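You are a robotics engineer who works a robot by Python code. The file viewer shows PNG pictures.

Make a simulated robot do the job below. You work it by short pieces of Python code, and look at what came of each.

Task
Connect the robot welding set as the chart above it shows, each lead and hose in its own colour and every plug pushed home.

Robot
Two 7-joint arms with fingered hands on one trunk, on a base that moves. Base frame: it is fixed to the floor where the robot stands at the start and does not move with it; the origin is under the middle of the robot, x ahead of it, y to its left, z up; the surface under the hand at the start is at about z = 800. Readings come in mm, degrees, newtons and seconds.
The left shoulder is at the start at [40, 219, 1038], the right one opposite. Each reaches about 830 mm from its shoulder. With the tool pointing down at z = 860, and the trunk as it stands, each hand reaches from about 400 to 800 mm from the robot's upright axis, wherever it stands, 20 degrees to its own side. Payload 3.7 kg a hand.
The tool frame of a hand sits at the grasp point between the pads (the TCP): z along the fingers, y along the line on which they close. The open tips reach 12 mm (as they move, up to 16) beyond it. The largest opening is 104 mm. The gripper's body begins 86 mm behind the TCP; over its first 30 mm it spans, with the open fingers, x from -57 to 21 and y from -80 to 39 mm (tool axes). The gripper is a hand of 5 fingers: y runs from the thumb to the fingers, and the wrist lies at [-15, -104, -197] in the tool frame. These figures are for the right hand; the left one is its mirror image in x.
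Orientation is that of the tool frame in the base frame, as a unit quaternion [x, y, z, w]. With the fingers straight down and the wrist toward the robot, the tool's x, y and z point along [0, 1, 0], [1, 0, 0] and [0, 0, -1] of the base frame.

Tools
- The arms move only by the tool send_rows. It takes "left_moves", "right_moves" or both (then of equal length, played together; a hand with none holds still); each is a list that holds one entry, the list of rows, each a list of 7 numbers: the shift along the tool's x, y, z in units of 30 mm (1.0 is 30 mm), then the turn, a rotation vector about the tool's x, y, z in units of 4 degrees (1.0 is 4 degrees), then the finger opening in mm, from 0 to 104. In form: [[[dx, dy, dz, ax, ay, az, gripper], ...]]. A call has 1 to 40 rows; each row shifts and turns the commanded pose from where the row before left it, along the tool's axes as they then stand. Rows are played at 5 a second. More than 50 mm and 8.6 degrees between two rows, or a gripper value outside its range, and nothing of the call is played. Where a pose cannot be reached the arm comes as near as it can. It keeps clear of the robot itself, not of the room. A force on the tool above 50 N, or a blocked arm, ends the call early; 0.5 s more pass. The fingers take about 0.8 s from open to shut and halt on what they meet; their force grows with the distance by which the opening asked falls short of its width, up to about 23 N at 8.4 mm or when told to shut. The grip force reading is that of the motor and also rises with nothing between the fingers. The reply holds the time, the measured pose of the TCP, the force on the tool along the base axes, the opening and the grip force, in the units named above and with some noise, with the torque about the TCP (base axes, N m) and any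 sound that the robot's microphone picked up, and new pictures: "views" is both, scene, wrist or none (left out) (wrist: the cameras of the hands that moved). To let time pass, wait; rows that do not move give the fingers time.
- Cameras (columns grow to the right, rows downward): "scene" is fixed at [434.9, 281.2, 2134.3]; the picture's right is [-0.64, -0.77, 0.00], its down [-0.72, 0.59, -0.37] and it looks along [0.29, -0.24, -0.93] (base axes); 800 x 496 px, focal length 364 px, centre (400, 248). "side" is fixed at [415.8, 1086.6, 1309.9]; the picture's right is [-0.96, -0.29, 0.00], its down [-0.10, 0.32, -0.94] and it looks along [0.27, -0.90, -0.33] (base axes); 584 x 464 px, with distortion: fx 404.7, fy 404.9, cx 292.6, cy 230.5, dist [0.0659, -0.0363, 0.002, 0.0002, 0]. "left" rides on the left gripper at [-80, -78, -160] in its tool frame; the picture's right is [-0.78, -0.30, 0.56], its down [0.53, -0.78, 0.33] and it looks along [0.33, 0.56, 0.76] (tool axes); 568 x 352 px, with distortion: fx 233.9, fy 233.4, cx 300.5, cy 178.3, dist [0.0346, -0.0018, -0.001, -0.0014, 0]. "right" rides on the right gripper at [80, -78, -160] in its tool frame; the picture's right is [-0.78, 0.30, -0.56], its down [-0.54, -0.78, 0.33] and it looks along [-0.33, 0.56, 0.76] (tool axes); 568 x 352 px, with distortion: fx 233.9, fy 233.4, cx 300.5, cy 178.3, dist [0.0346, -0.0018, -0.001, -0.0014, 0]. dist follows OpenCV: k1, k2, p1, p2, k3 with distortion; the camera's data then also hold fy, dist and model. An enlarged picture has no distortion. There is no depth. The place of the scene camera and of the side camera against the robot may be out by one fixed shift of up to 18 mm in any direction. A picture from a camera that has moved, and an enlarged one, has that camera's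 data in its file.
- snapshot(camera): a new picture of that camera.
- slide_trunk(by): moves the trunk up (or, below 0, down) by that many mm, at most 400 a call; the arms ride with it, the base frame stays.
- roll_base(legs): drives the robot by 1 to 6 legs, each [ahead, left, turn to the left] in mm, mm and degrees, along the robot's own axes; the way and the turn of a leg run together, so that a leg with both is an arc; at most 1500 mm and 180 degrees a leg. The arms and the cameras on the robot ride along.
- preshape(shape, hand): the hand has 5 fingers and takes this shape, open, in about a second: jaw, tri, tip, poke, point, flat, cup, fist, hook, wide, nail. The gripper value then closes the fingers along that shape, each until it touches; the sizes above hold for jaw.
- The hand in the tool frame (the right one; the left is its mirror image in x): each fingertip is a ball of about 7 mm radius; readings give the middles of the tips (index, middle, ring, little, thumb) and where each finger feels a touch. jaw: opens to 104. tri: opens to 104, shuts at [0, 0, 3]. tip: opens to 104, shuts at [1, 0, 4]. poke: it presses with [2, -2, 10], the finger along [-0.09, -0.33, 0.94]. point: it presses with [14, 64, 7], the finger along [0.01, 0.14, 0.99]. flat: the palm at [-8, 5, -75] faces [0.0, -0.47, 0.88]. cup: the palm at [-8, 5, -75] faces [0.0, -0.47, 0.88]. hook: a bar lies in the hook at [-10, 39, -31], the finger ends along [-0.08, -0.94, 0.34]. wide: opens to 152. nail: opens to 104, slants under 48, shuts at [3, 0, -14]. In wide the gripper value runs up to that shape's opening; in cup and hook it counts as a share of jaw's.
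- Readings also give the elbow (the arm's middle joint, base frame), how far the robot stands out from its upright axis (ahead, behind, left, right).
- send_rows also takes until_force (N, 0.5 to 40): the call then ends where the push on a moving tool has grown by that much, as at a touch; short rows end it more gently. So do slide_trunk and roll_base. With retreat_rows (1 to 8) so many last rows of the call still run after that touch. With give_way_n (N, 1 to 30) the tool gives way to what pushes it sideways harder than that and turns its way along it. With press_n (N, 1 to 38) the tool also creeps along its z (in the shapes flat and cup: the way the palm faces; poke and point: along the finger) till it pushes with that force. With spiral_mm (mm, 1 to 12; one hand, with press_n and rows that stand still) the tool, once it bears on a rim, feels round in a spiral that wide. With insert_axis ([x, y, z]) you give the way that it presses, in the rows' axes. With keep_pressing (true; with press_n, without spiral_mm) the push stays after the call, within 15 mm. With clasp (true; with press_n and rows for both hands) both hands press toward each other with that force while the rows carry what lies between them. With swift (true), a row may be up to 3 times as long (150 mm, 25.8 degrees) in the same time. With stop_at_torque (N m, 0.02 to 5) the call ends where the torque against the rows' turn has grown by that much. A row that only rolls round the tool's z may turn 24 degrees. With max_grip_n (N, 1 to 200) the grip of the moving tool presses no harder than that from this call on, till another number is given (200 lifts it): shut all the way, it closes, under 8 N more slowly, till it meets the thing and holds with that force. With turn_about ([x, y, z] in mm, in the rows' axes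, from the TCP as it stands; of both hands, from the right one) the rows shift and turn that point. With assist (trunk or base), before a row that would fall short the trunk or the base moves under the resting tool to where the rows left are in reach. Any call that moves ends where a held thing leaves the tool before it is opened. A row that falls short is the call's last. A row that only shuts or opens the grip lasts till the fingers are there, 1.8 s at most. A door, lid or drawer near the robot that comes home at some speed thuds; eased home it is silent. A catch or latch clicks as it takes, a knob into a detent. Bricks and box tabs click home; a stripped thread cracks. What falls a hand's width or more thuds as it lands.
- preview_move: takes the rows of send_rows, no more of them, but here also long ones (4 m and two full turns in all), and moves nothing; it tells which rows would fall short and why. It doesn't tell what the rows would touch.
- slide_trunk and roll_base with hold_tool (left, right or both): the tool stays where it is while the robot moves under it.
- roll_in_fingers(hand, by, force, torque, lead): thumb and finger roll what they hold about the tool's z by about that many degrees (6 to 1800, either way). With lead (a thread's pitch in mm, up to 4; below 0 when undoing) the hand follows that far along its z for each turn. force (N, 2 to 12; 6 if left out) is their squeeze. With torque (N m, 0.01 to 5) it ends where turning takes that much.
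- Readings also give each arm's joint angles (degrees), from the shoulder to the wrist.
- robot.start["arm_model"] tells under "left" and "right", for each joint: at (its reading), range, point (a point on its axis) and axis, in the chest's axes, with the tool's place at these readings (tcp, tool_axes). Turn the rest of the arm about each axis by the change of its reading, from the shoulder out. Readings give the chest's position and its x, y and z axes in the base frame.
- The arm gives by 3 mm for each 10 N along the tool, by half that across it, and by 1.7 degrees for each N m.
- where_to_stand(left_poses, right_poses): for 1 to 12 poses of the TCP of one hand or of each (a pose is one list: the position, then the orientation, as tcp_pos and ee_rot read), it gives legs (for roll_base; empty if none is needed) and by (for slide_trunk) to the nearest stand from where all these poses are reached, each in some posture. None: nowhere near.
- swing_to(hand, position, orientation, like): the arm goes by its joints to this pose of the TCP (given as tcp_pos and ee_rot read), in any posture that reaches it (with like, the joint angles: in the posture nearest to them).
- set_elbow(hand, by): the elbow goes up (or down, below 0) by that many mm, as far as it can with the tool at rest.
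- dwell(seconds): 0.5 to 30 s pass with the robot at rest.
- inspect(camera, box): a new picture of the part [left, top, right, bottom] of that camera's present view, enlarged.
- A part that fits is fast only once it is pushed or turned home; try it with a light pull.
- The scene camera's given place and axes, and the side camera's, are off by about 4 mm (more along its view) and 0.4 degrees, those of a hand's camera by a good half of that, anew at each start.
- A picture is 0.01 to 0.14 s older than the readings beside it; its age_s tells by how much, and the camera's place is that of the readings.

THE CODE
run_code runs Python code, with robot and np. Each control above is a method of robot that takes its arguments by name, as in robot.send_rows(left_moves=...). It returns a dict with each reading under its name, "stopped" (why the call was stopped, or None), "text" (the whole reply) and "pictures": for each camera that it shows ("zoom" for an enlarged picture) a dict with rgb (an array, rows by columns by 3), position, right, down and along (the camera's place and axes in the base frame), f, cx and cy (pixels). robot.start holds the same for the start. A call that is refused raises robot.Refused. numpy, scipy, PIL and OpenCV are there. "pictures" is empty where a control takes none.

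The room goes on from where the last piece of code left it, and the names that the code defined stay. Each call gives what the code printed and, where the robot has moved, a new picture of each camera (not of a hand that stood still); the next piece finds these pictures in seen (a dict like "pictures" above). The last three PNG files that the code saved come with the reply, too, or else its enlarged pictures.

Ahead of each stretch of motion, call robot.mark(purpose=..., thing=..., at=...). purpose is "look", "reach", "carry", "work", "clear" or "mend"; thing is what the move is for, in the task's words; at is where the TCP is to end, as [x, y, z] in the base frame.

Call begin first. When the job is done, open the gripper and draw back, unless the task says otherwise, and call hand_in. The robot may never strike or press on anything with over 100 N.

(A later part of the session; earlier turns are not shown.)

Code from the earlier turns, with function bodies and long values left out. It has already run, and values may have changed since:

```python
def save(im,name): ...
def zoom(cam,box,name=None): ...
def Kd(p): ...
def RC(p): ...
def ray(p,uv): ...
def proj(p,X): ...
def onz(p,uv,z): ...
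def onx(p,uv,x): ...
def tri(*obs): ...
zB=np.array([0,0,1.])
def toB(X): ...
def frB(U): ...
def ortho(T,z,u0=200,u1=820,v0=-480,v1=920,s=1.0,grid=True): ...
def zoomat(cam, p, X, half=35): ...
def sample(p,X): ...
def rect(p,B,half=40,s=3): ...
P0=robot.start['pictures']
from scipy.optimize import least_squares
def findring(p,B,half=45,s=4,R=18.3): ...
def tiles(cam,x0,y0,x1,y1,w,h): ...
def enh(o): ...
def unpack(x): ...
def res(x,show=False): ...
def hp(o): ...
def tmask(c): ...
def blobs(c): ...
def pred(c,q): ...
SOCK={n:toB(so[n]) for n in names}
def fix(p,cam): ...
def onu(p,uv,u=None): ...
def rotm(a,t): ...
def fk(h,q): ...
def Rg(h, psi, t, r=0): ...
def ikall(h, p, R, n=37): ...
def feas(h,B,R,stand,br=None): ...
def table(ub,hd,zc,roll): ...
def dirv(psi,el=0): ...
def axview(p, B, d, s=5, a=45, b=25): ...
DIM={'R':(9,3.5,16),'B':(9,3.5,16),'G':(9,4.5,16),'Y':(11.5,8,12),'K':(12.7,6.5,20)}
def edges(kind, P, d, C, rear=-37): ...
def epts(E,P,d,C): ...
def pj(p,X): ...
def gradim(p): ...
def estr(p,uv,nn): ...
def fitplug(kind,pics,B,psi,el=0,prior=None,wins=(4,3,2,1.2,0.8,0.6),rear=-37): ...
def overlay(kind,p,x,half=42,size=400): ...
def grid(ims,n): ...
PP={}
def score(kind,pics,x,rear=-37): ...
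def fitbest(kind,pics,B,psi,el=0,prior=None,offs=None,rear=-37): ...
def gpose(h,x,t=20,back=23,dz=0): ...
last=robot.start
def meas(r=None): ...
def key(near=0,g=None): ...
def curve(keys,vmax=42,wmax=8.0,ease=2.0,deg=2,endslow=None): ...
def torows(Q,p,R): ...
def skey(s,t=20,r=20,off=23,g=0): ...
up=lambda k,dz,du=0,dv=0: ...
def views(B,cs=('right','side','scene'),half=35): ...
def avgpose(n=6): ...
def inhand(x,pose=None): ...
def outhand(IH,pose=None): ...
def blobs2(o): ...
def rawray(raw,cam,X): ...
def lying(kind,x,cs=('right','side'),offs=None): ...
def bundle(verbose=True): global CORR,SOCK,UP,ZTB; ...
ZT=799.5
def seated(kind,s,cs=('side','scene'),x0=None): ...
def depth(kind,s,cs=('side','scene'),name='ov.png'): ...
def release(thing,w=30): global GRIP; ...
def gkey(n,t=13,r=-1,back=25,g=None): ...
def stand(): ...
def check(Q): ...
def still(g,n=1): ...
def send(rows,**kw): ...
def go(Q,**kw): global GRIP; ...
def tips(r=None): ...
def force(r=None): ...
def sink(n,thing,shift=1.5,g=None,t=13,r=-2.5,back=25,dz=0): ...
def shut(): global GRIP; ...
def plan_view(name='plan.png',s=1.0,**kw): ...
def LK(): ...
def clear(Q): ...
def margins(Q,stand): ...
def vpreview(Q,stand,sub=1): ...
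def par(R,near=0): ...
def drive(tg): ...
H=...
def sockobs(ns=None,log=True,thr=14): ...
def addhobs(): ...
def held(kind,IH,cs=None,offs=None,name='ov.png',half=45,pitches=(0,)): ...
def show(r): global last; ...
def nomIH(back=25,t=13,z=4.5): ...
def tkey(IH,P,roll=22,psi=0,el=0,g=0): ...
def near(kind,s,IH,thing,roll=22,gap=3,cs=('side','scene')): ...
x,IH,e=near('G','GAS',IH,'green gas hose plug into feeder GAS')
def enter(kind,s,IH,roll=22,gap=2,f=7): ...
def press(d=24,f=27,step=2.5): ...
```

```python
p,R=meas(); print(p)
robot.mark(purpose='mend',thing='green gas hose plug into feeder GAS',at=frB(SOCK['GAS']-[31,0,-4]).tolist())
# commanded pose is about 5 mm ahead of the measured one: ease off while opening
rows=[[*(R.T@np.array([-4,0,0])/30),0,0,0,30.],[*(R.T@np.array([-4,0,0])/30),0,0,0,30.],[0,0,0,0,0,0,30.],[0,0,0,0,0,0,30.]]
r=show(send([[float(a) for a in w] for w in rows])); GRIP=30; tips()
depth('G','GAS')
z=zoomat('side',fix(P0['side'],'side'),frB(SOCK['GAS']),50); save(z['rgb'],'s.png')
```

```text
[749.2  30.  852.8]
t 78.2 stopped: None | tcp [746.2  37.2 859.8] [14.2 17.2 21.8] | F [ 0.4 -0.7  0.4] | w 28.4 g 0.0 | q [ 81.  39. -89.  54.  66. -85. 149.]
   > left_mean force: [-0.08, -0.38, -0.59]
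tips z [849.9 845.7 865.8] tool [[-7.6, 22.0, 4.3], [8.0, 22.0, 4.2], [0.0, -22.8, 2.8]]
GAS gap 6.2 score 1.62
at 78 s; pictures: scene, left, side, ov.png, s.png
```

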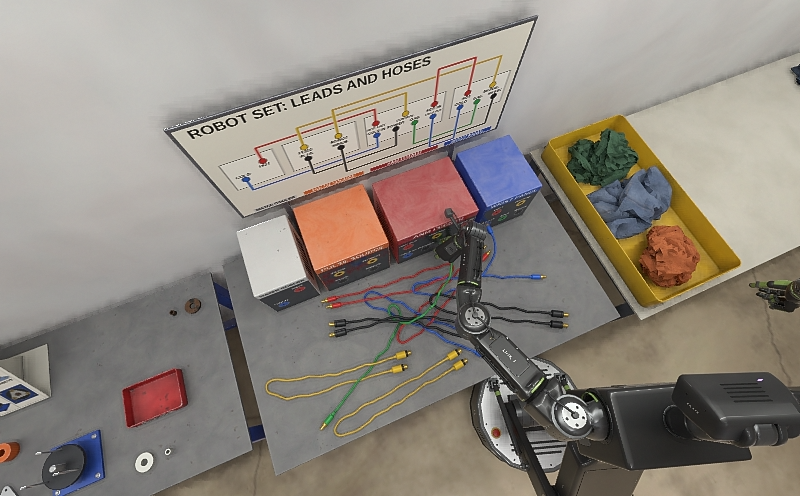

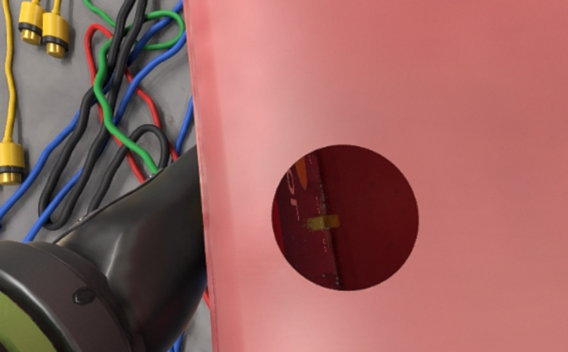

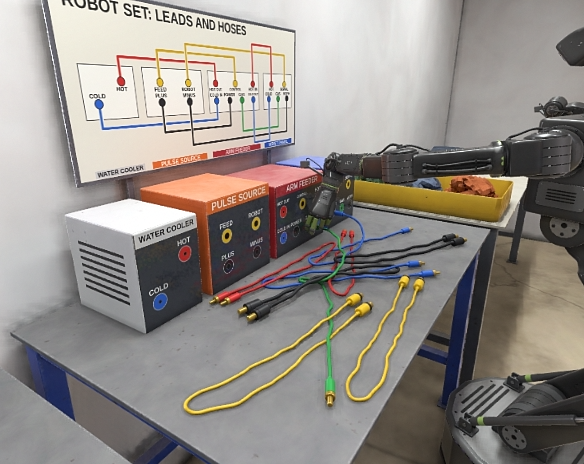

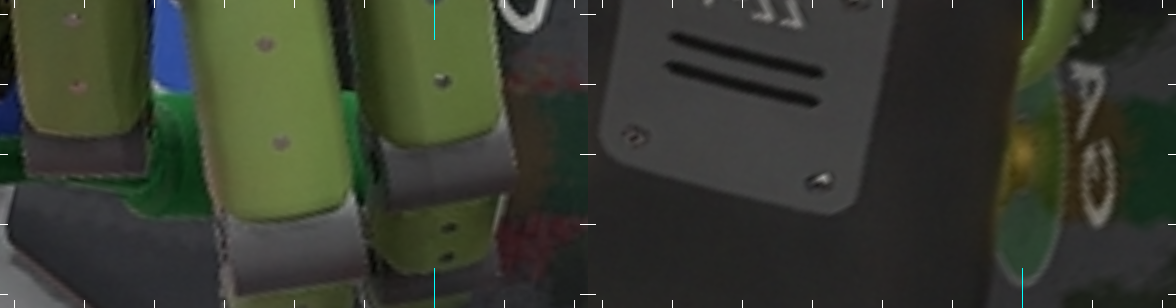

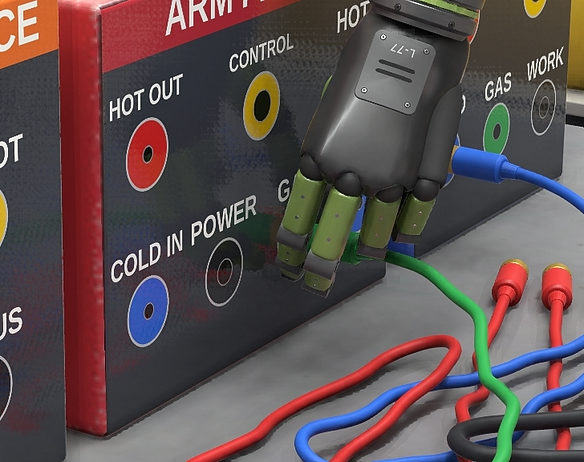

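```python
IH=nomIH(25,12,4.4); IH[0][1]=0.5
k=tkey(IH,SOCK['GAS']-[6,0,0],roll=22,g=28); print(k)
k0=key(0); m=k.copy(); m[3]=8; m[0]+=2
go(curve([k0,m,k],vmax=10,wmax=6,ease=1)); tips()
r=show(send(still(0,3))); GRIP=0; tips(); print(force())
```

```text
[732.   36.4 863.7  -0.   12.   22.   28. ]
t 79.4 stopped: None | tcp [733.4  34.3 862.7] [-0.3 11.8 22.1] | F [ 1.   0.1 -1.1] | w 26.6 g 0.0 | q [ 81.  42. -88.  57.  68. -84. 131.]
tips z [852.7 849.1 868. ] tool [[-8.3, 21.5, 3.8], [9.1, 20.7, 4.5], [0.3, -21.9, 3.2]]
t 81.2 stopped: None | tcp [733.7  34.5 862.5] [-0.3 12.  22. ] | F [ 1.4 -0.4 -0.6] | w 10.1 g 23.4 | q [ 81.  43. -88.  58.  68. -84. 131.]
   > left_mean force: [0.52, 0.02, -0.07]
   > left_touch: [[-9.3, 9.3, 3.4], [9.9, 8.9, 3.1], -, -, [-0.3, -7.1, 3.0]]
tips z [853.8 851.8 864.1] tool [[-8.0, 14.5, 5.3], [9.3, 14.4, 3.9], [0.1, -12.2, 3.3]]
[ 0.5  0.2 -0.1]
at 81 s; pictures: scene, left, side
```

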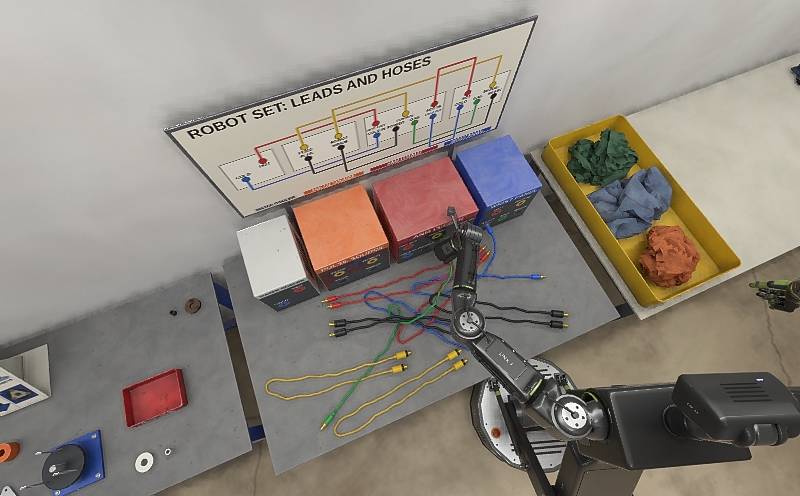

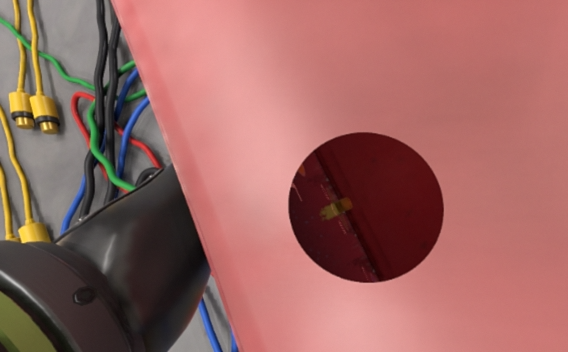

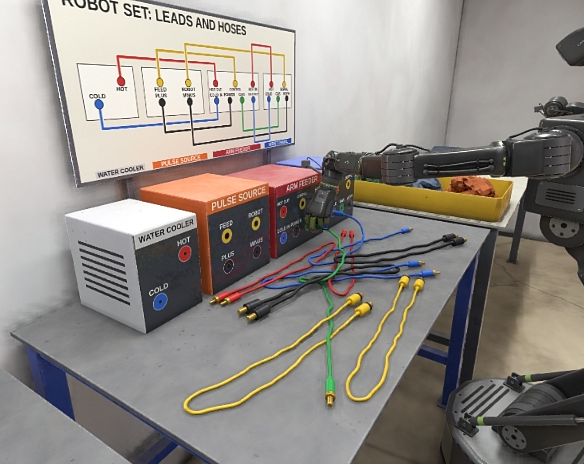

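```python
robot.mark(purpose='work',thing='green gas hose plug into feeder GAS',at=frB(SOCK['GAS']-[22,0,-4]).tolist())
def press(d=24,f=27,step=3.0,lift=0.0):
    k0=key(0,g=0); n=int(round(d/step)); p,R=meas(); w=-R[:,2].copy(); w[0]=0; Q=[]
    for i in range(1,n+1):
        k=up(k0,0,d*i/n); k[:3]+=w*lift*min(1,i/3); Q.append(k)
    r=go(Q,until_force=f,max_grip_n=200); tips(); return r
r=press(lift=0.8); depth('G','GAS')
```

```text
t 83.2 stopped: None | tcp [750.9  37.7 864.5] [ 0.4 11.1 22. ] | F [-14.8  -0.4   0.1] | w 9.6 g 22.7 | q [ 81.  38. -87.  46.  69. -83. 125.]
   > left_touch: [[-7.0, 7.3, 4.1], [9.0, 8.4, 3.1], -, -, [5.7, -8.0, 0.9]]
   > heard: snap
tips z [857.7 855.2 865.8] tool [[-6.3, 11.9, 3.8], [8.9, 12.1, 3.5], [6.0, -10.7, 1.8]]
GAS gap 10.2 score 1.25
at 84 s; pictures: scene, left, side, ov.png
```

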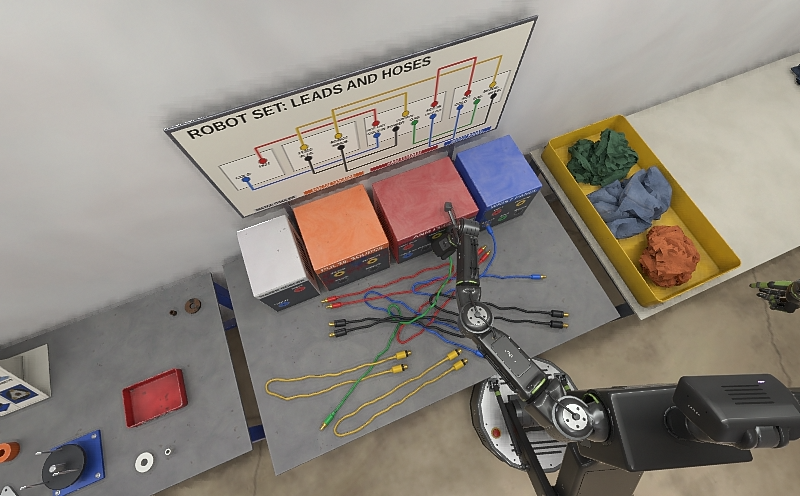

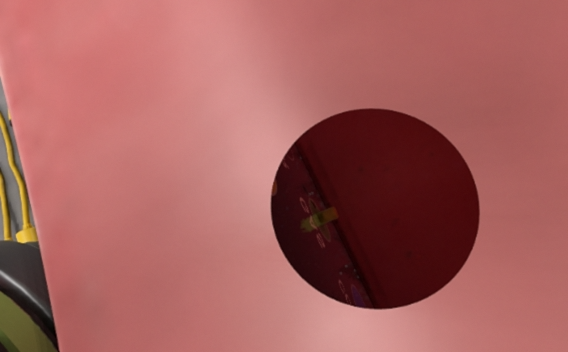

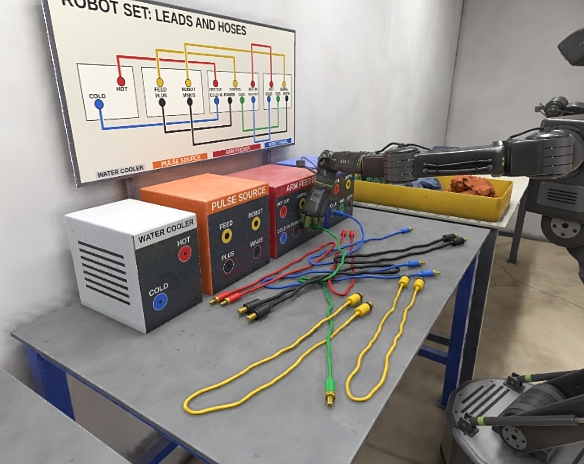

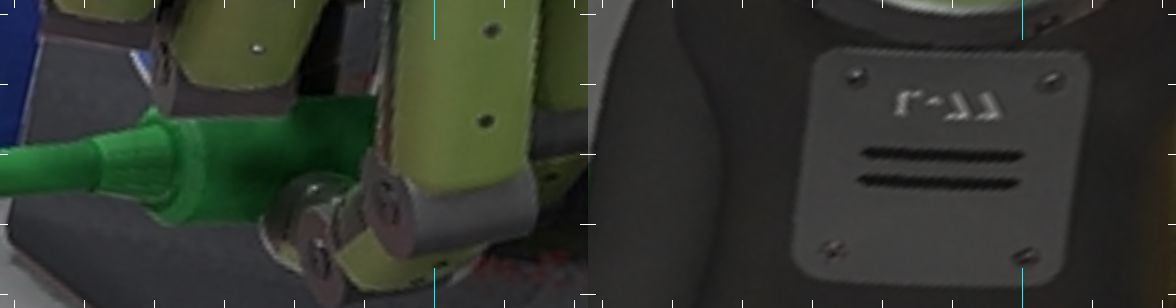

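```python
def tug(pull=5):
    F=-force()[0]; d=(F+pull)/1.6; k0=key(0,g=0); n=max(2,int(np.ceil(d/6)))
    r=go([up(k0,0,-d*i/n) for i in range(1,n+1)]); return r
def release(thing,w=28):
    global GRIP
    p,R=meas(); robot.mark(purpose='clear',thing=thing,at=frB(p).tolist())
    r=show(send(still(w,2))); GRIP=w; return r
r=tug()
if force()[0]>2.5:
    release('green gas hose plug')
    g=gkey('RB1',r=-2.5,g=24); k0=key(0); a=up(k0,38,-14,12); b=up(k0,55,-65,-25); b[3:6]=[-15,13,12]; c=up(g,75,-5)
    Q=curve([k0,a,b,c,up(g,35)]); check(Q)
```

```text
t 84.4 stopped: None | tcp [747.6  36.9 864.6] [ 0.  11.9 22. ] | F [ 5.9  1.4 -0.2] | w 9.0 g 22.8 | q [ 81.  40. -87.  52.  68. -84. 128.]
   > left_touch: [[-7.4, 10.2, 4.1], [8.7, 8.9, 2.7], -, -, [3.4, -7.8, 2.0]]
t 86.9 stopped: None | tcp [746.5  35.3 863.3] [ 0.  11.9 22. ] | F [-0.2  0.4  0.3] | w 31.0 g 0.1 | q [ 81.  40. -87.  52.  68. -84. 128.]
   > left_mean force: [0.82, -0.15, -0.07]
13 rows; clear (7.9, 0, 7) margin 32 [35, 33, 32, 35, 40, 44, 50] | every row is in reach
at 87 s; pictures: scene, left, side
```

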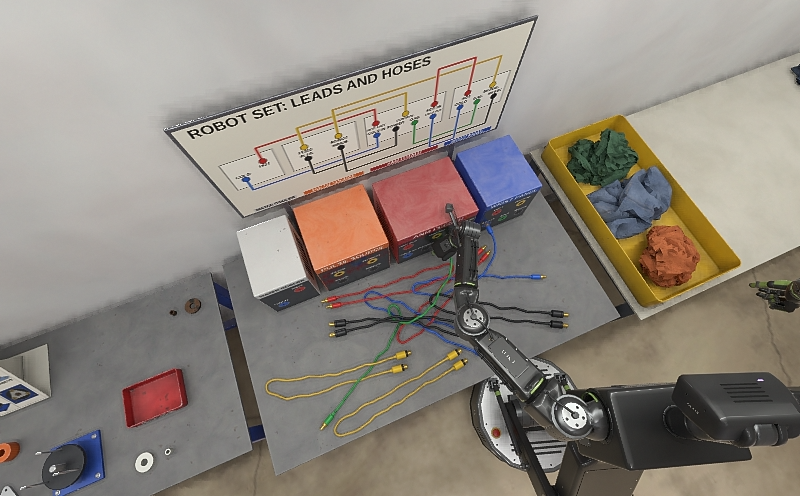

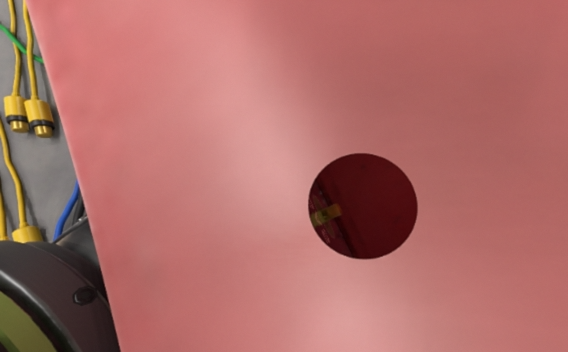

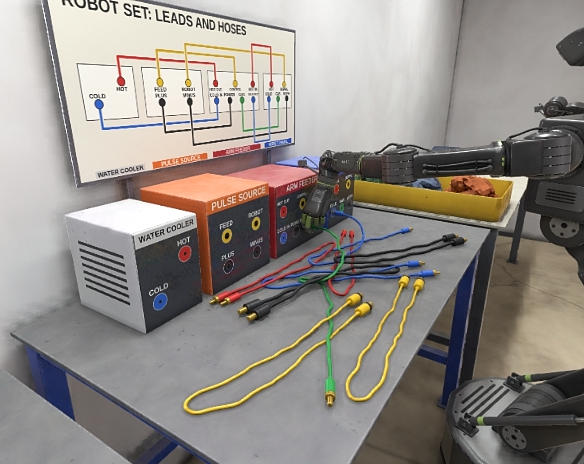

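```python
def handfit(n,extra=()):
    x=PP[n]; k=n[0]; V=views(x[:3]-10*dirv(x[3]),cs=(H,)+tuple(extra),half=45); r_=DIM[k][0]
    xl,q,s_=fitbest(k,[V[H]],x[:3],x[3],0,prior=lambda y:[(y[2]-ZT-r_)/0.2,y[4]/1.5]); print(n,'was',x,'now',xl,q,s_)
    save(grid([overlay(k,V[c],xl,half=60,size=450) for c in V],len(V)),'ov.png'); PP[n]=xl; return xl
robot.mark(purpose='reach',thing='red hose plug',at=frB(g[:3]).tolist())
go(Q); depth('G','GAS',name='d.png'); sockobs(); handfit('RB1',('side',))
```

```text
t 89.9 stopped: None | tcp [684.2 -83.7 846.8] [-71.7  13.   -2.5] | F [-0.6  0.4  0. ] | w 22.4 g 0.0 | q [ 80.  47. -97.  90.  40. -63. 102.]
GAS gap 1.4 score 3.20
socket offsets (v,z): {'MINUS': array([-1.4,  1.2]), 'CONTROL': array([0. , 0.5]), 'HOTIN': array([0.4, 0.4]), 'COLDIN': array([-0.4,  0.9]), 'POWER': array([-0. ,  0.7]), 'COLDOUT': array([0.6, 0.6]), 'W_COLD': array([0.6, 0.4]), 'W_GAS': array([0.6, 0.3])}
RB1 was [ 694.6 -108.6  808.6  -71.4   -1.6] now [ 695.6 -109.3  808.4  -70.    -1.2] (84, 88) 2.84
at 90 s; pictures: scene, left, side, d.png, ov.png
```

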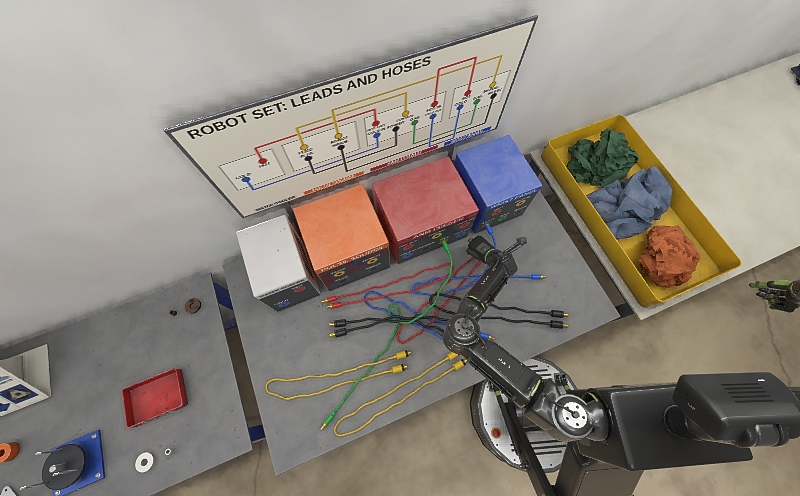

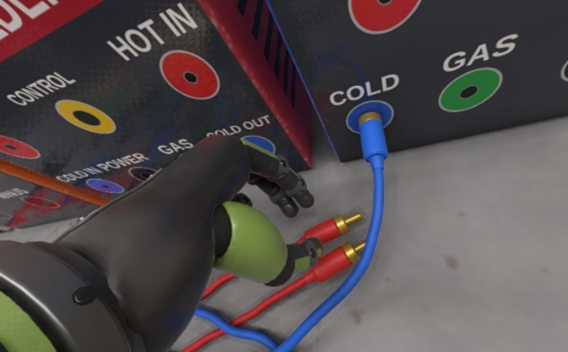

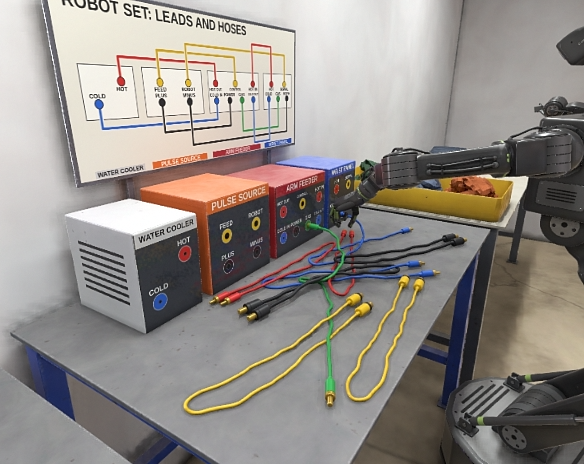

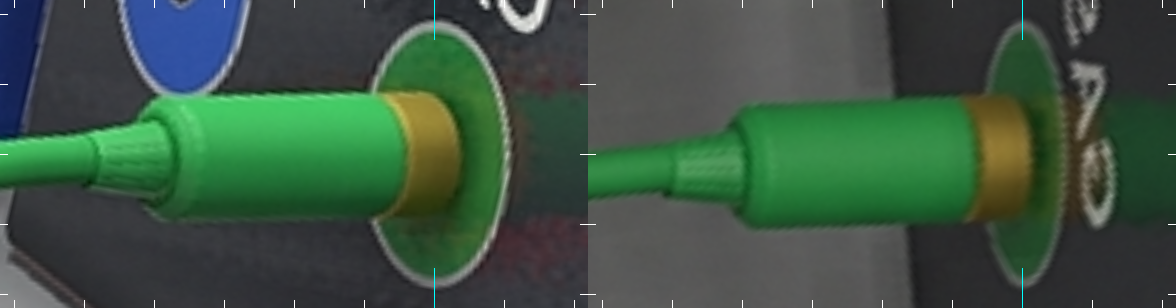

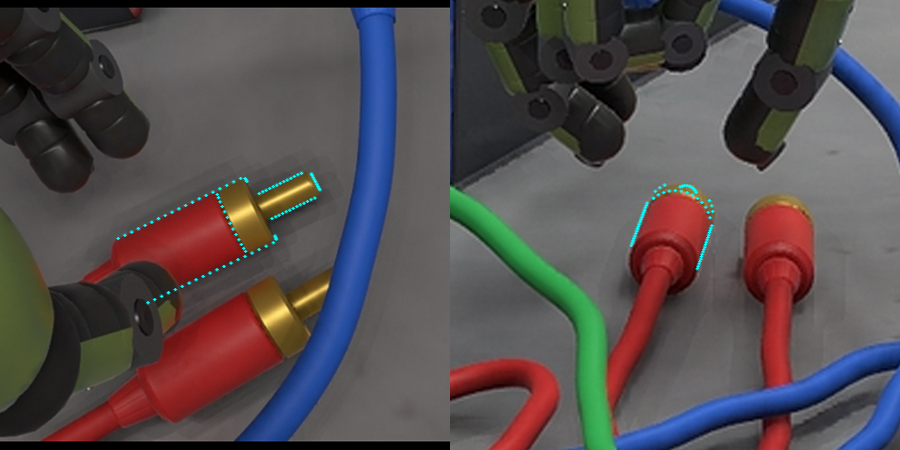

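```python
def sink(n,thing,wedge=0,shift=1.0,g=None,t=13,r=-2.5,back=25,dz=-1.2,dpsi=0):
    k=gkey(n,t=t,r=r,back=back,g=g); k[3]+=dpsi; yv=Rg(H,k[3],0)[:,1]; k[:3]+=yv*shift; k[2]+=dz
    robot.mark(purpose='reach',thing=thing,at=frB(k[:3]).tolist())
    k0=key(k[3],g=k[6]); w=np.r_[yv*wedge,0,0,0,0]
    keys=[k0,up(k,min(22,k0[2]-k[2]-2))+w,up(k,6)+w,k] if wedge else [k0,up(k,min(22,k0[2]-k[2]-2)),k]
    rr=go(curve(keys,vmax=10 if wedge else 14,ease=1.5)); print('aim',k); tips(); return k
def shut(**kw):
    global GRIP
    r=show(send(still(0,3),**kw)); GRIP=0; tips(); return r
k=sink('RB1','red hose plug',wedge=6,g=24)
if 1.5<force()[2]<10 and meas()[0][2]<814.5: shut()
x,IH,V=held('R',inhand(PP['RB1']),cs=('left',),offs=[(0,0,0),(0,3,0),(0,-3,0)],half=60)
```

```text
t 91.4 stopped: None | tcp [690.  -85.  813.6] [-70.1  13.2  -2.8] | F [1.2 0.5 6.7] | w 23.2 g 0.0 | q [  78.   44. -100.   86.   38.  -60.  105.]
   > left_touch: [-, [13.1, 18.7, 12.3], -, -, [5.8, -20.5, 11.2]]
aim [688.  -85.5 809.3 -70.   13.   -2.5  24. ]
tips z [812.3 808.3 809.3] tool [[-8.2, 19.0, 4.2], [9.3, 20.5, 4.3], [0.5, -18.8, 3.4]]
t 92.6 stopped: None | tcp [689.1 -87.3 812. ] [-70.3  13.1  -2.7] | F [ 0.4 -0.2  6.7] | w 13.5 g 22.9 | q [  78.   44. -100.   86.   38.  -60.  105.]
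   > left_mean force: [0.48, 0.7, 7.18]
   > left_touch: [[-9.9, 8.2, 3.8], [11.1, 8.9, 5.1], -, -, [0.7, -10.5, 4.8]]
tips z [811.3 807.8 809.7] tool [[-8.7, 12.5, 3.4], [9.4, 13.1, 2.8], [0.0, -14.4, 1.7]]
held [ 697.6 -111.5  807.2  -71.6   -2.8] (66, 68) 2.96 in hand [-23.9  -0.5  10.4] pitch 15.8 yaw -1.5 mid [0.  0.2 3.7]
at 93 s; pictures: scene, left, side, ov.png
```

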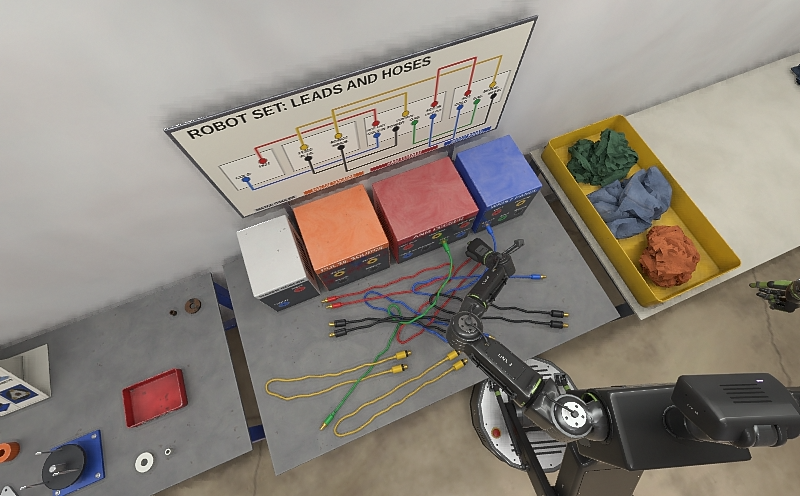

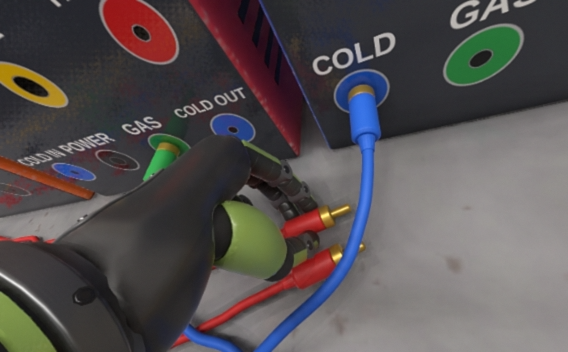

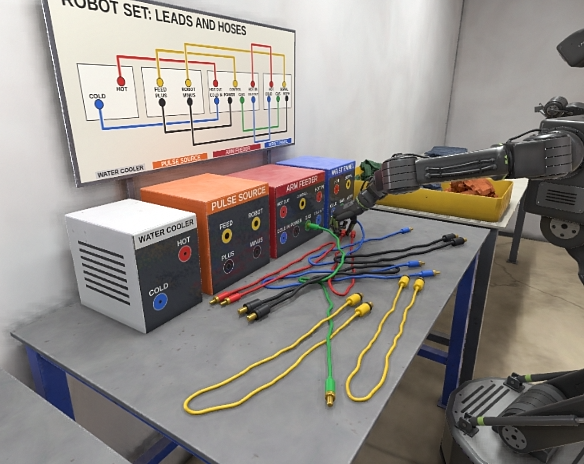

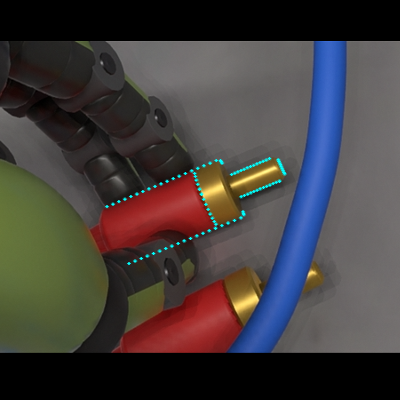

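```python
def carry(kind,s,IH,mids,thing,roll=22,off=22,vmax=30,wmax=7,near_=0,cs=None,**kw):
    L=DIM[kind][2]; k0=key(near_,g=0); k0[2]-=0.45*max(0,force()[2]); ks=tkey(IH,SOCK[s]-[L+off,0,0],roll=roll)
    Q=curve([k0]+mids(k0,ks)+[ks],vmax=vmax,wmax=wmax); ok=check(Q); print('home clearance',clear([up(ks,0,L+off+8)]))
    if not ok: return None
    robot.mark(purpose='carry',thing=thing,at=frB(ks[:3]).tolist())
    rows=torows(Q,k0[:3],meas()[1]); 
    for i in range(0,len(rows),40):
        r=send(rows[i:i+40],**kw)
        if r['stopped']: break
    show(r); tips(); print('aim',ks)
    return held(kind,IH,cs=cs,pitches=(0,-10),offs=[(0,0,0),(0,3,0),(0,-3,0)])
def mids(k0,ks):
    a=up(k0,75,-5); a[3]+=5; b=up(ks,-5,-30,35); b[3]=-25; b[5]=14; return [a,b]
x,IH,V=carry('R','W_HOT',IH,mids,'red hose plug',roll=18,near_=-70,vmax=25)
```

```text
15 rows; clear (33.0, 0, 7) margin 20 [51, 44, 39, 33, 32, 27, 23, 20] | every row is in reach
home clearance (8.5, 0, 7)
t 96.1 stopped: None | tcp [ 699.3 -166.   948.2] [ 1.7 15.1 18.1] | F [0.2 1.9 0.1] | w 10.0 g 22.7 | q [  88.   17.  -83.   53.   63. -102.  150.]
   > left_touch: [[-7.1, 7.5, 4.6], [9.8, 9.6, 2.6], -, -, [1.8, -8.2, 3.4]]
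tips z [943.  937.1 949.6] tool [[-7.6, 11.1, 4.0], [9.4, 13.8, 4.9], [3.4, -12.4, 1.8]]
aim [ 700.2 -166.9  947.9    1.5   15.4   18.     0. ]
held [ 723.7 -170.6  945.    -8.1   16.5] (150, 158) 2.31 in hand [-22.2  -4.1  10.8] pitch 2.0 yaw -14.1 mid [ 0.   1.5 10. ]
at 97 s; pictures: scene, left, side, ov.png
```

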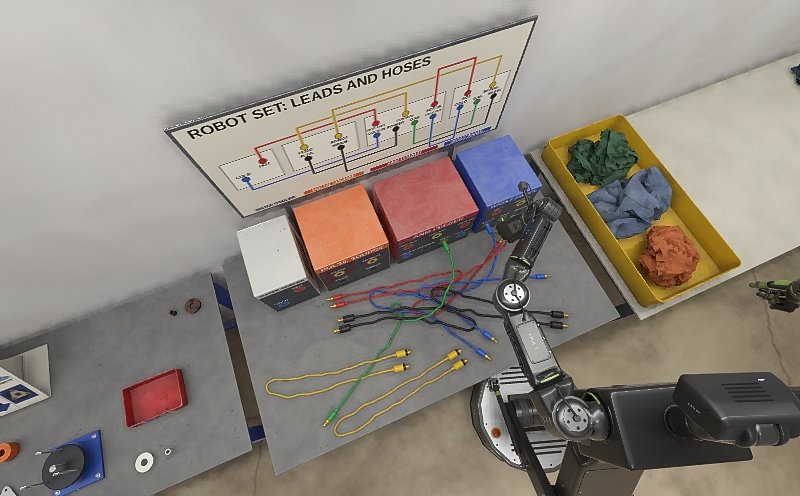

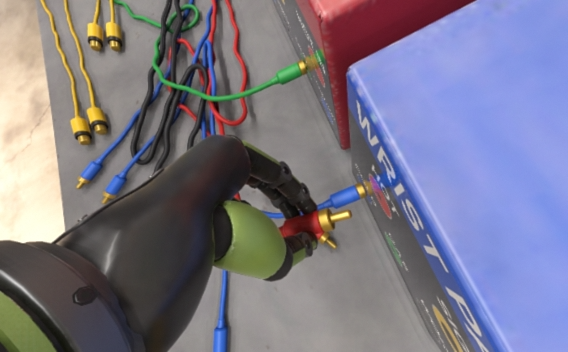

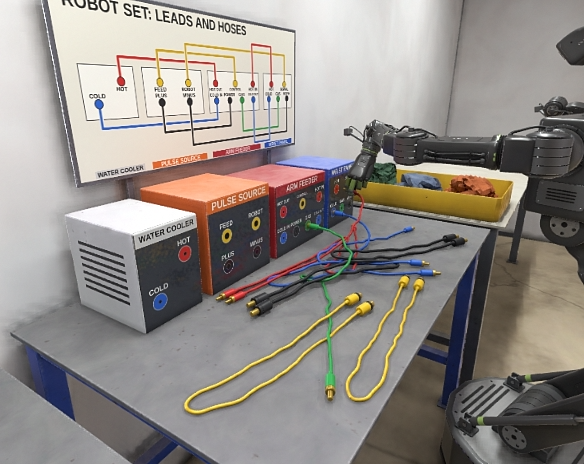

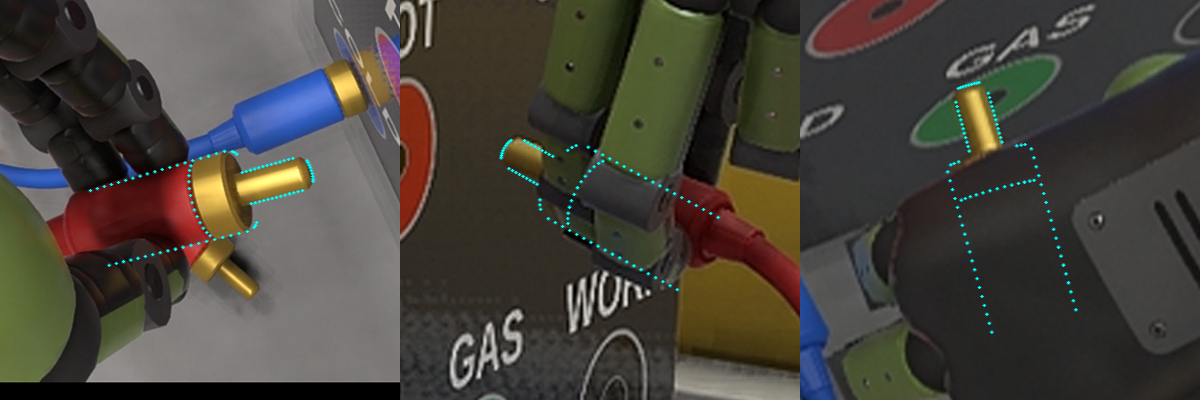

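```python
def held(kind,IH,cs=None,offs=None,name='ov.png',half=45,pitches=(0,),yaws=(0,),rear=-37):
    cs=cs or (H,'side','scene'); xp=outhand(IH); V=views(xp[:3]-8*dirv(xp[3],xp[4]),cs=cs,half=38); pose=meas()
    T=np.array(last[H+'_fingertips'])[[0,1,4]]; ym=((T[0,1]+T[1,1])/2+T[2,1])/2
    def pr(x):
        P,d=inhand(x,pose); c=P-d*P[0]/d[0]; return [(c[1]-ym)/0.7,(c[2]-4)/1.2]
    best=None
    for dp in pitches:
      for dy in yaws:
        el=xp[4]+dp; ps=xp[3]+dy; P=xp[:3]-25*dirv(xp[3],xp[4])+25*dirv(ps,el)
        b=fitbest(kind,list(V.values()),P,ps,el,prior=pr,offs=offs or [(0,0,0),(3,0,0),(-3,0,0)],rear=rear)
        if best is None or b[2]>best[2]: best=b
    x,q,s_=best
    P,d=inhand(x,pose); print('held',x,q,s_,'in hand',P,'pitch %.1f yaw %.1f'%(np.degrees(np.arctan2(d[2],abs(d[0]))),np.degrees(np.arcsin(d[1]))),'mid',P-d*P[0]/d[0])
    save(grid([overlay(kind,V[c],x,half=half,size=450) for c in V],len(V)),name); return x,(P,d),V
I0=nomIH(23,3,5); x,IH,V=held('R',I0,pitches=(0,6,-6),yaws=(-6,-12))
print(last['left_gripper_width'], robot.snapshot(camera='left')['text'])
```

```text
held [ 723.4 -170.1  946.4   -6.8    9.3] (177, 193) 2.06 in hand [-22.4  -4.    9.4] pitch 8.8 yaw -10.9 mid [0.  0.4 5.9]
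10.0 taken
at 98 s; pictures: ov.png
```

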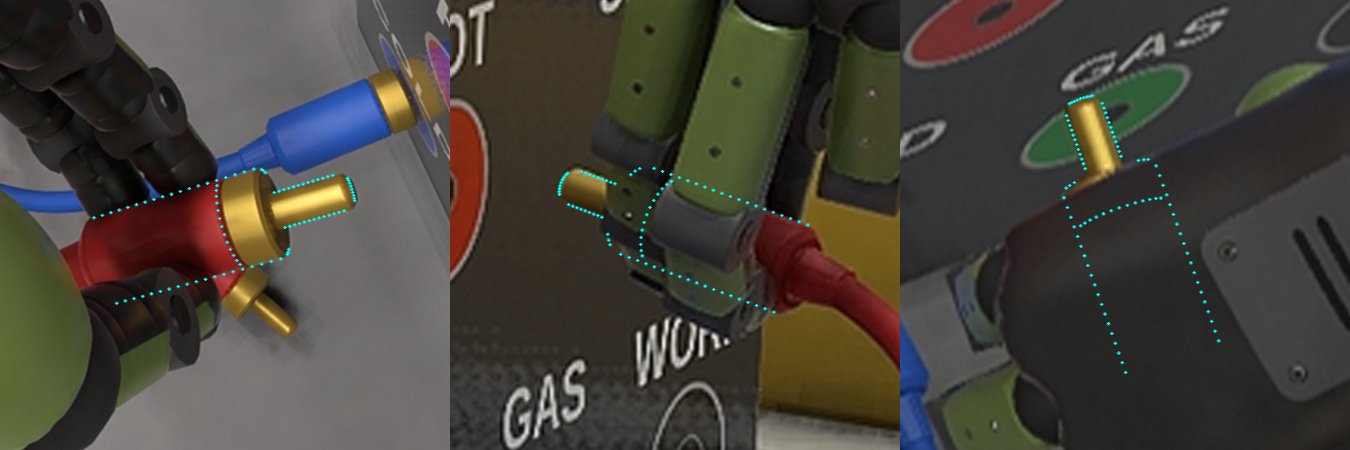

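```python
def near(kind,s,IH,thing,roll=22,gap=3,cs=None):
    L=DIM[kind][2]; ks=tkey(IH,SOCK[s]-[L+gap,0,0],roll=roll); k0=key(0,g=0); mid=ks.copy(); mid[0]=(k0[0]+ks[0])/2
    print('aim',ks,'clearance in',clear([up(ks,0,gap+10)]),'home',clear([up(ks,0,gap+L+8)]))
    robot.mark(purpose='work',thing=thing,at=frB(up(ks,0,L+gap)[:3]).tolist())
    go(curve([k0,mid,ks],vmax=10,wmax=4,ease=1)); tips()
    x,IH1,V=held(kind,IH,cs=cs,offs=[(0,0,0)]); e=x[:3]+L*dirv(x[3],x[4])-SOCK[s]; print('tip - socket',e); return x,IH1,e
x,IH,e=near('R','W_HOT',IH,'red hose plug into wrist panel HOT',roll=20)
```

```text
aim [ 721.2 -166.3  950.2   11.6    4.8   20.     0. ] clearance in (15.6, 0, 9) home (2.3, 0, 8)
t 99.1 stopped: None | tcp [ 718.4 -166.   950.8] [10.7  5.9 20. ] | F [-0.7  1.8 -1.1] | w 10.1 g 22.9 | q [ 92.  -4. -82.   3.  65. -98. 127.]
   > left_touch: [[-7.7, 6.7, 4.0], [8.2, 8.8, 3.5], -, -, [-0.8, -9.3, 3.0]]
tips z [944.  943.  952.5] tool [[-7.6, 11.1, 4.0], [7.3, 12.6, 3.0], [-0.4, -13.2, 3.1]]
held [ 741.3 -165.7  945.4    1.7   -0.8] (147, 157) 1.69 in hand [-21.8  -1.9   8.7] pitch 9.8 yaw -8.2 mid [0.  1.3 5. ]
tip - socket [-6.8  2.6  0.6]
at 99 s; pictures: scene, left, side, ov.png
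```

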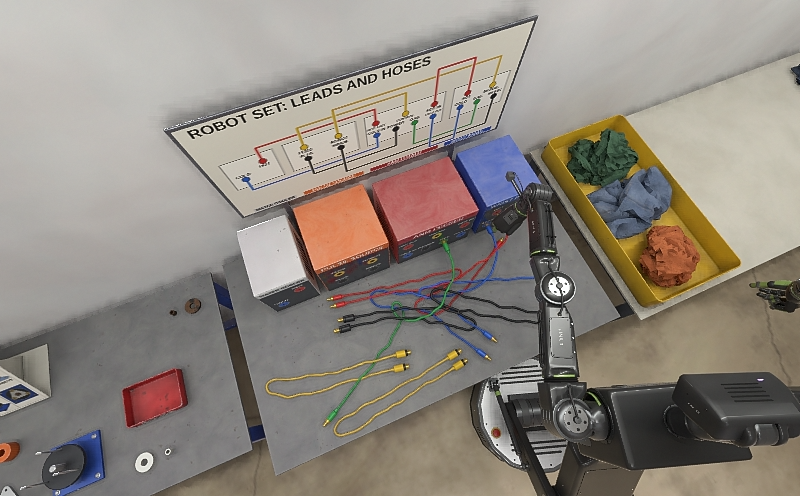

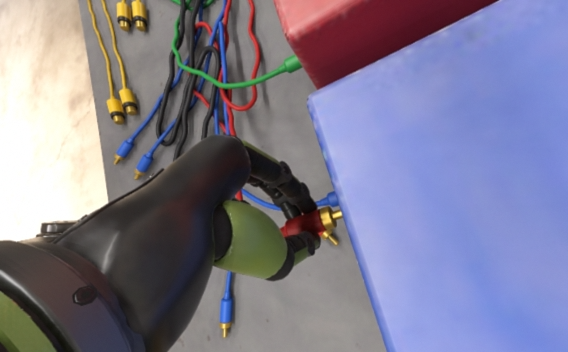

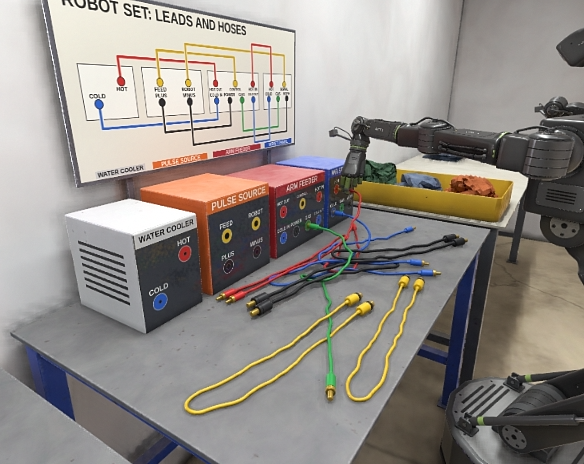

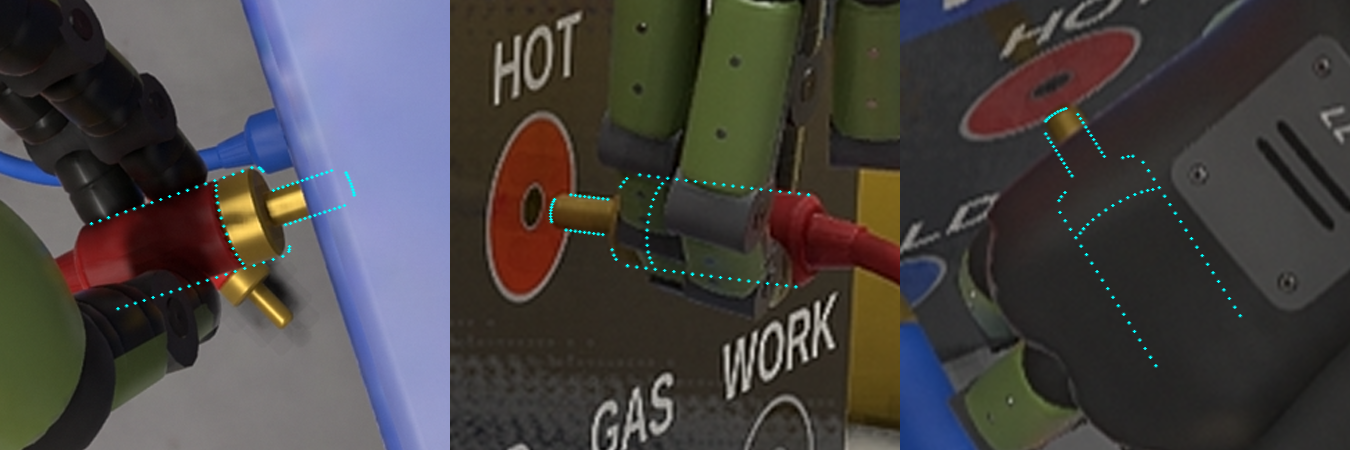

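```python
hd=last['robot x, y, heading'][2]; d=rotm(zB,-np.radians(hd))@frB([56,3,0])
robot.mark(purpose='carry',thing='red hose plug',at=frB(meas()[0]).tolist())
r=show(robot.roll_base(legs=[[float(d[0]),float(d[1]),0]],hold_tool='left')); tips(); print(np.array(stand()))
x,IH,V=held('R',IH,offs=[(0,0,0)]); print('tip - socket',x[:3]+16*dirv(x[3],x[4])-SOCK['W_HOT'])
```

```text
t 99.8 stopped: None | tcp [ 720.3 -166.1  948.9] [10.9  6.  19.9] | F [-0.8  1.6 -1.3] | w 10.1 g 22.8 | q [ 92.  -5. -82.   1.  65. -98. 126.]
   > left_touch: [[-7.9, 7.2, 3.4], [7.3, 9.1, 2.9], -, -, [-0.9, -9.5, 3.0]]
   > cut short: leg 1
tips z [942.1 941.1 950.5] tool [[-7.6, 11.1, 4.0], [7.3, 12.6, 3.0], [-0.4, -13.2, 3.1]]
[  25.5 -153.5  -18.2 1149.2]
held [ 744.4 -166.1  944.3    2.6   -1. ] (147, 157) 1.66 in hand [-22.9  -2.7   8.3] pitch 9.7 yaw -7.4 mid [0.  0.3 4.4]
tip - socket [-3.7  2.5 -0.5]
at 100 s; pictures: scene, right, side, ov.png
```

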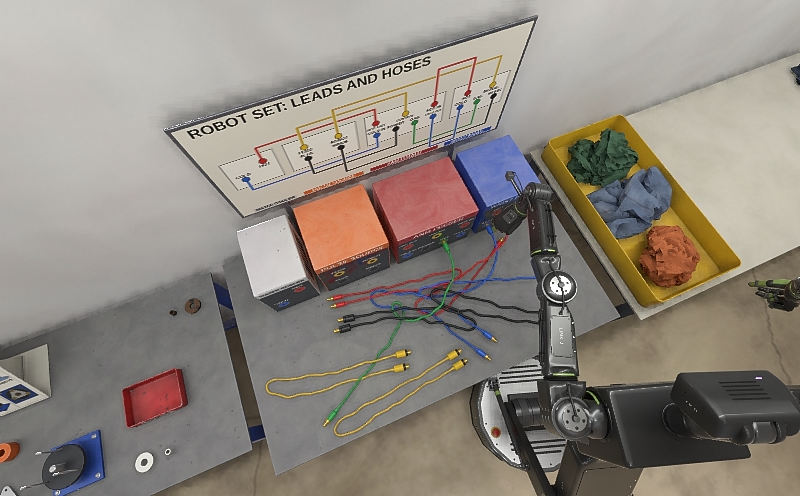

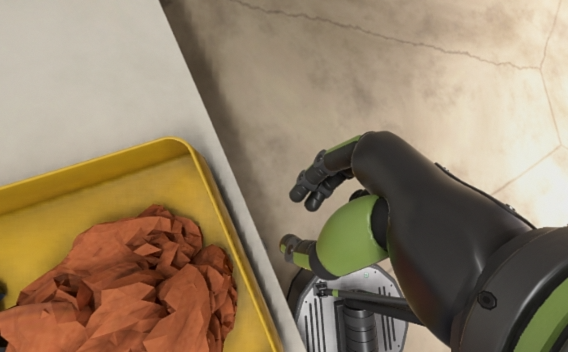

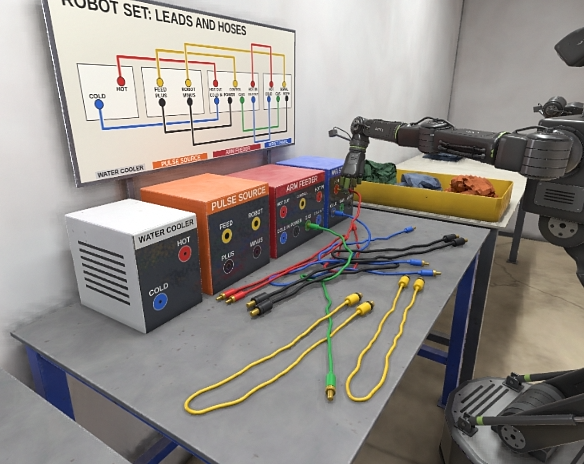

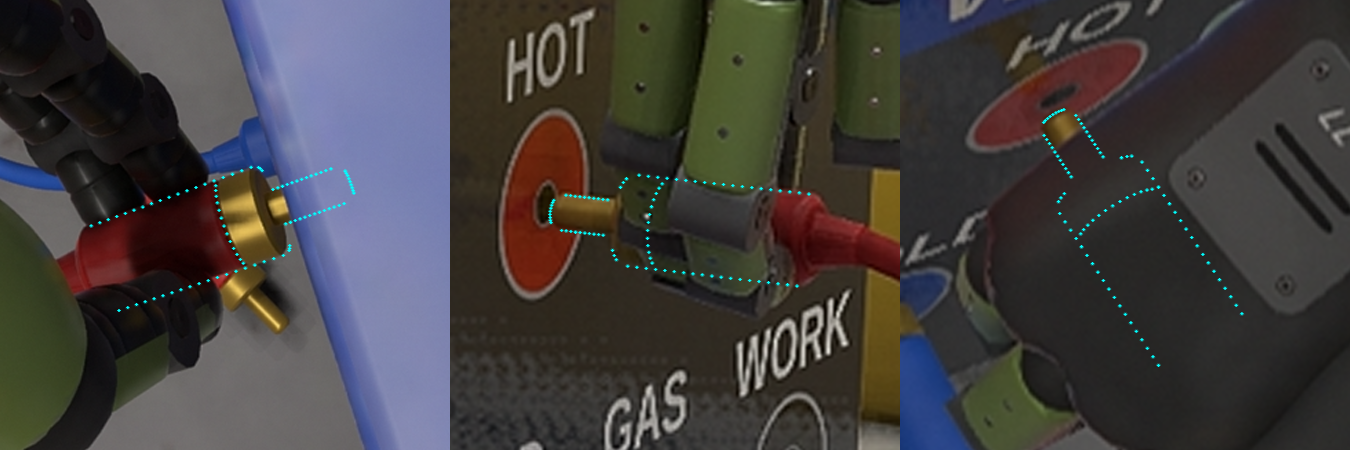

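```python
k0=key(0,g=0); Q=curve([k0,up(k0,0,-62)],vmax=15,ease=1.5); check(Q)
Q2=curve([k0,up(k0,0,-62)],vmax=30,ease=1); check(Q2)
print(robot.preview_move(left_moves=[torows([up(k0,0,-62)],*meas())])['text'])
```

```text
6 rows; clear (34.3, 0, 9) margin 15 [15, 21, 16] | every row is in reach
3 rows; clear (45.3, 0, 9) margin 15 [21, 15] | every row is in reach
every row is in reach
left fingertips at the last pose, as now bent (base frame): [[593.0, -334.0, 944.0], [578.0, -331.0, 942.0], [554.0, -322.0, 1011.0], [541.0, -320.0, 1015.0], [582.0, -355.0, 952.0]]
at 100 s; pictures: scene, side
```

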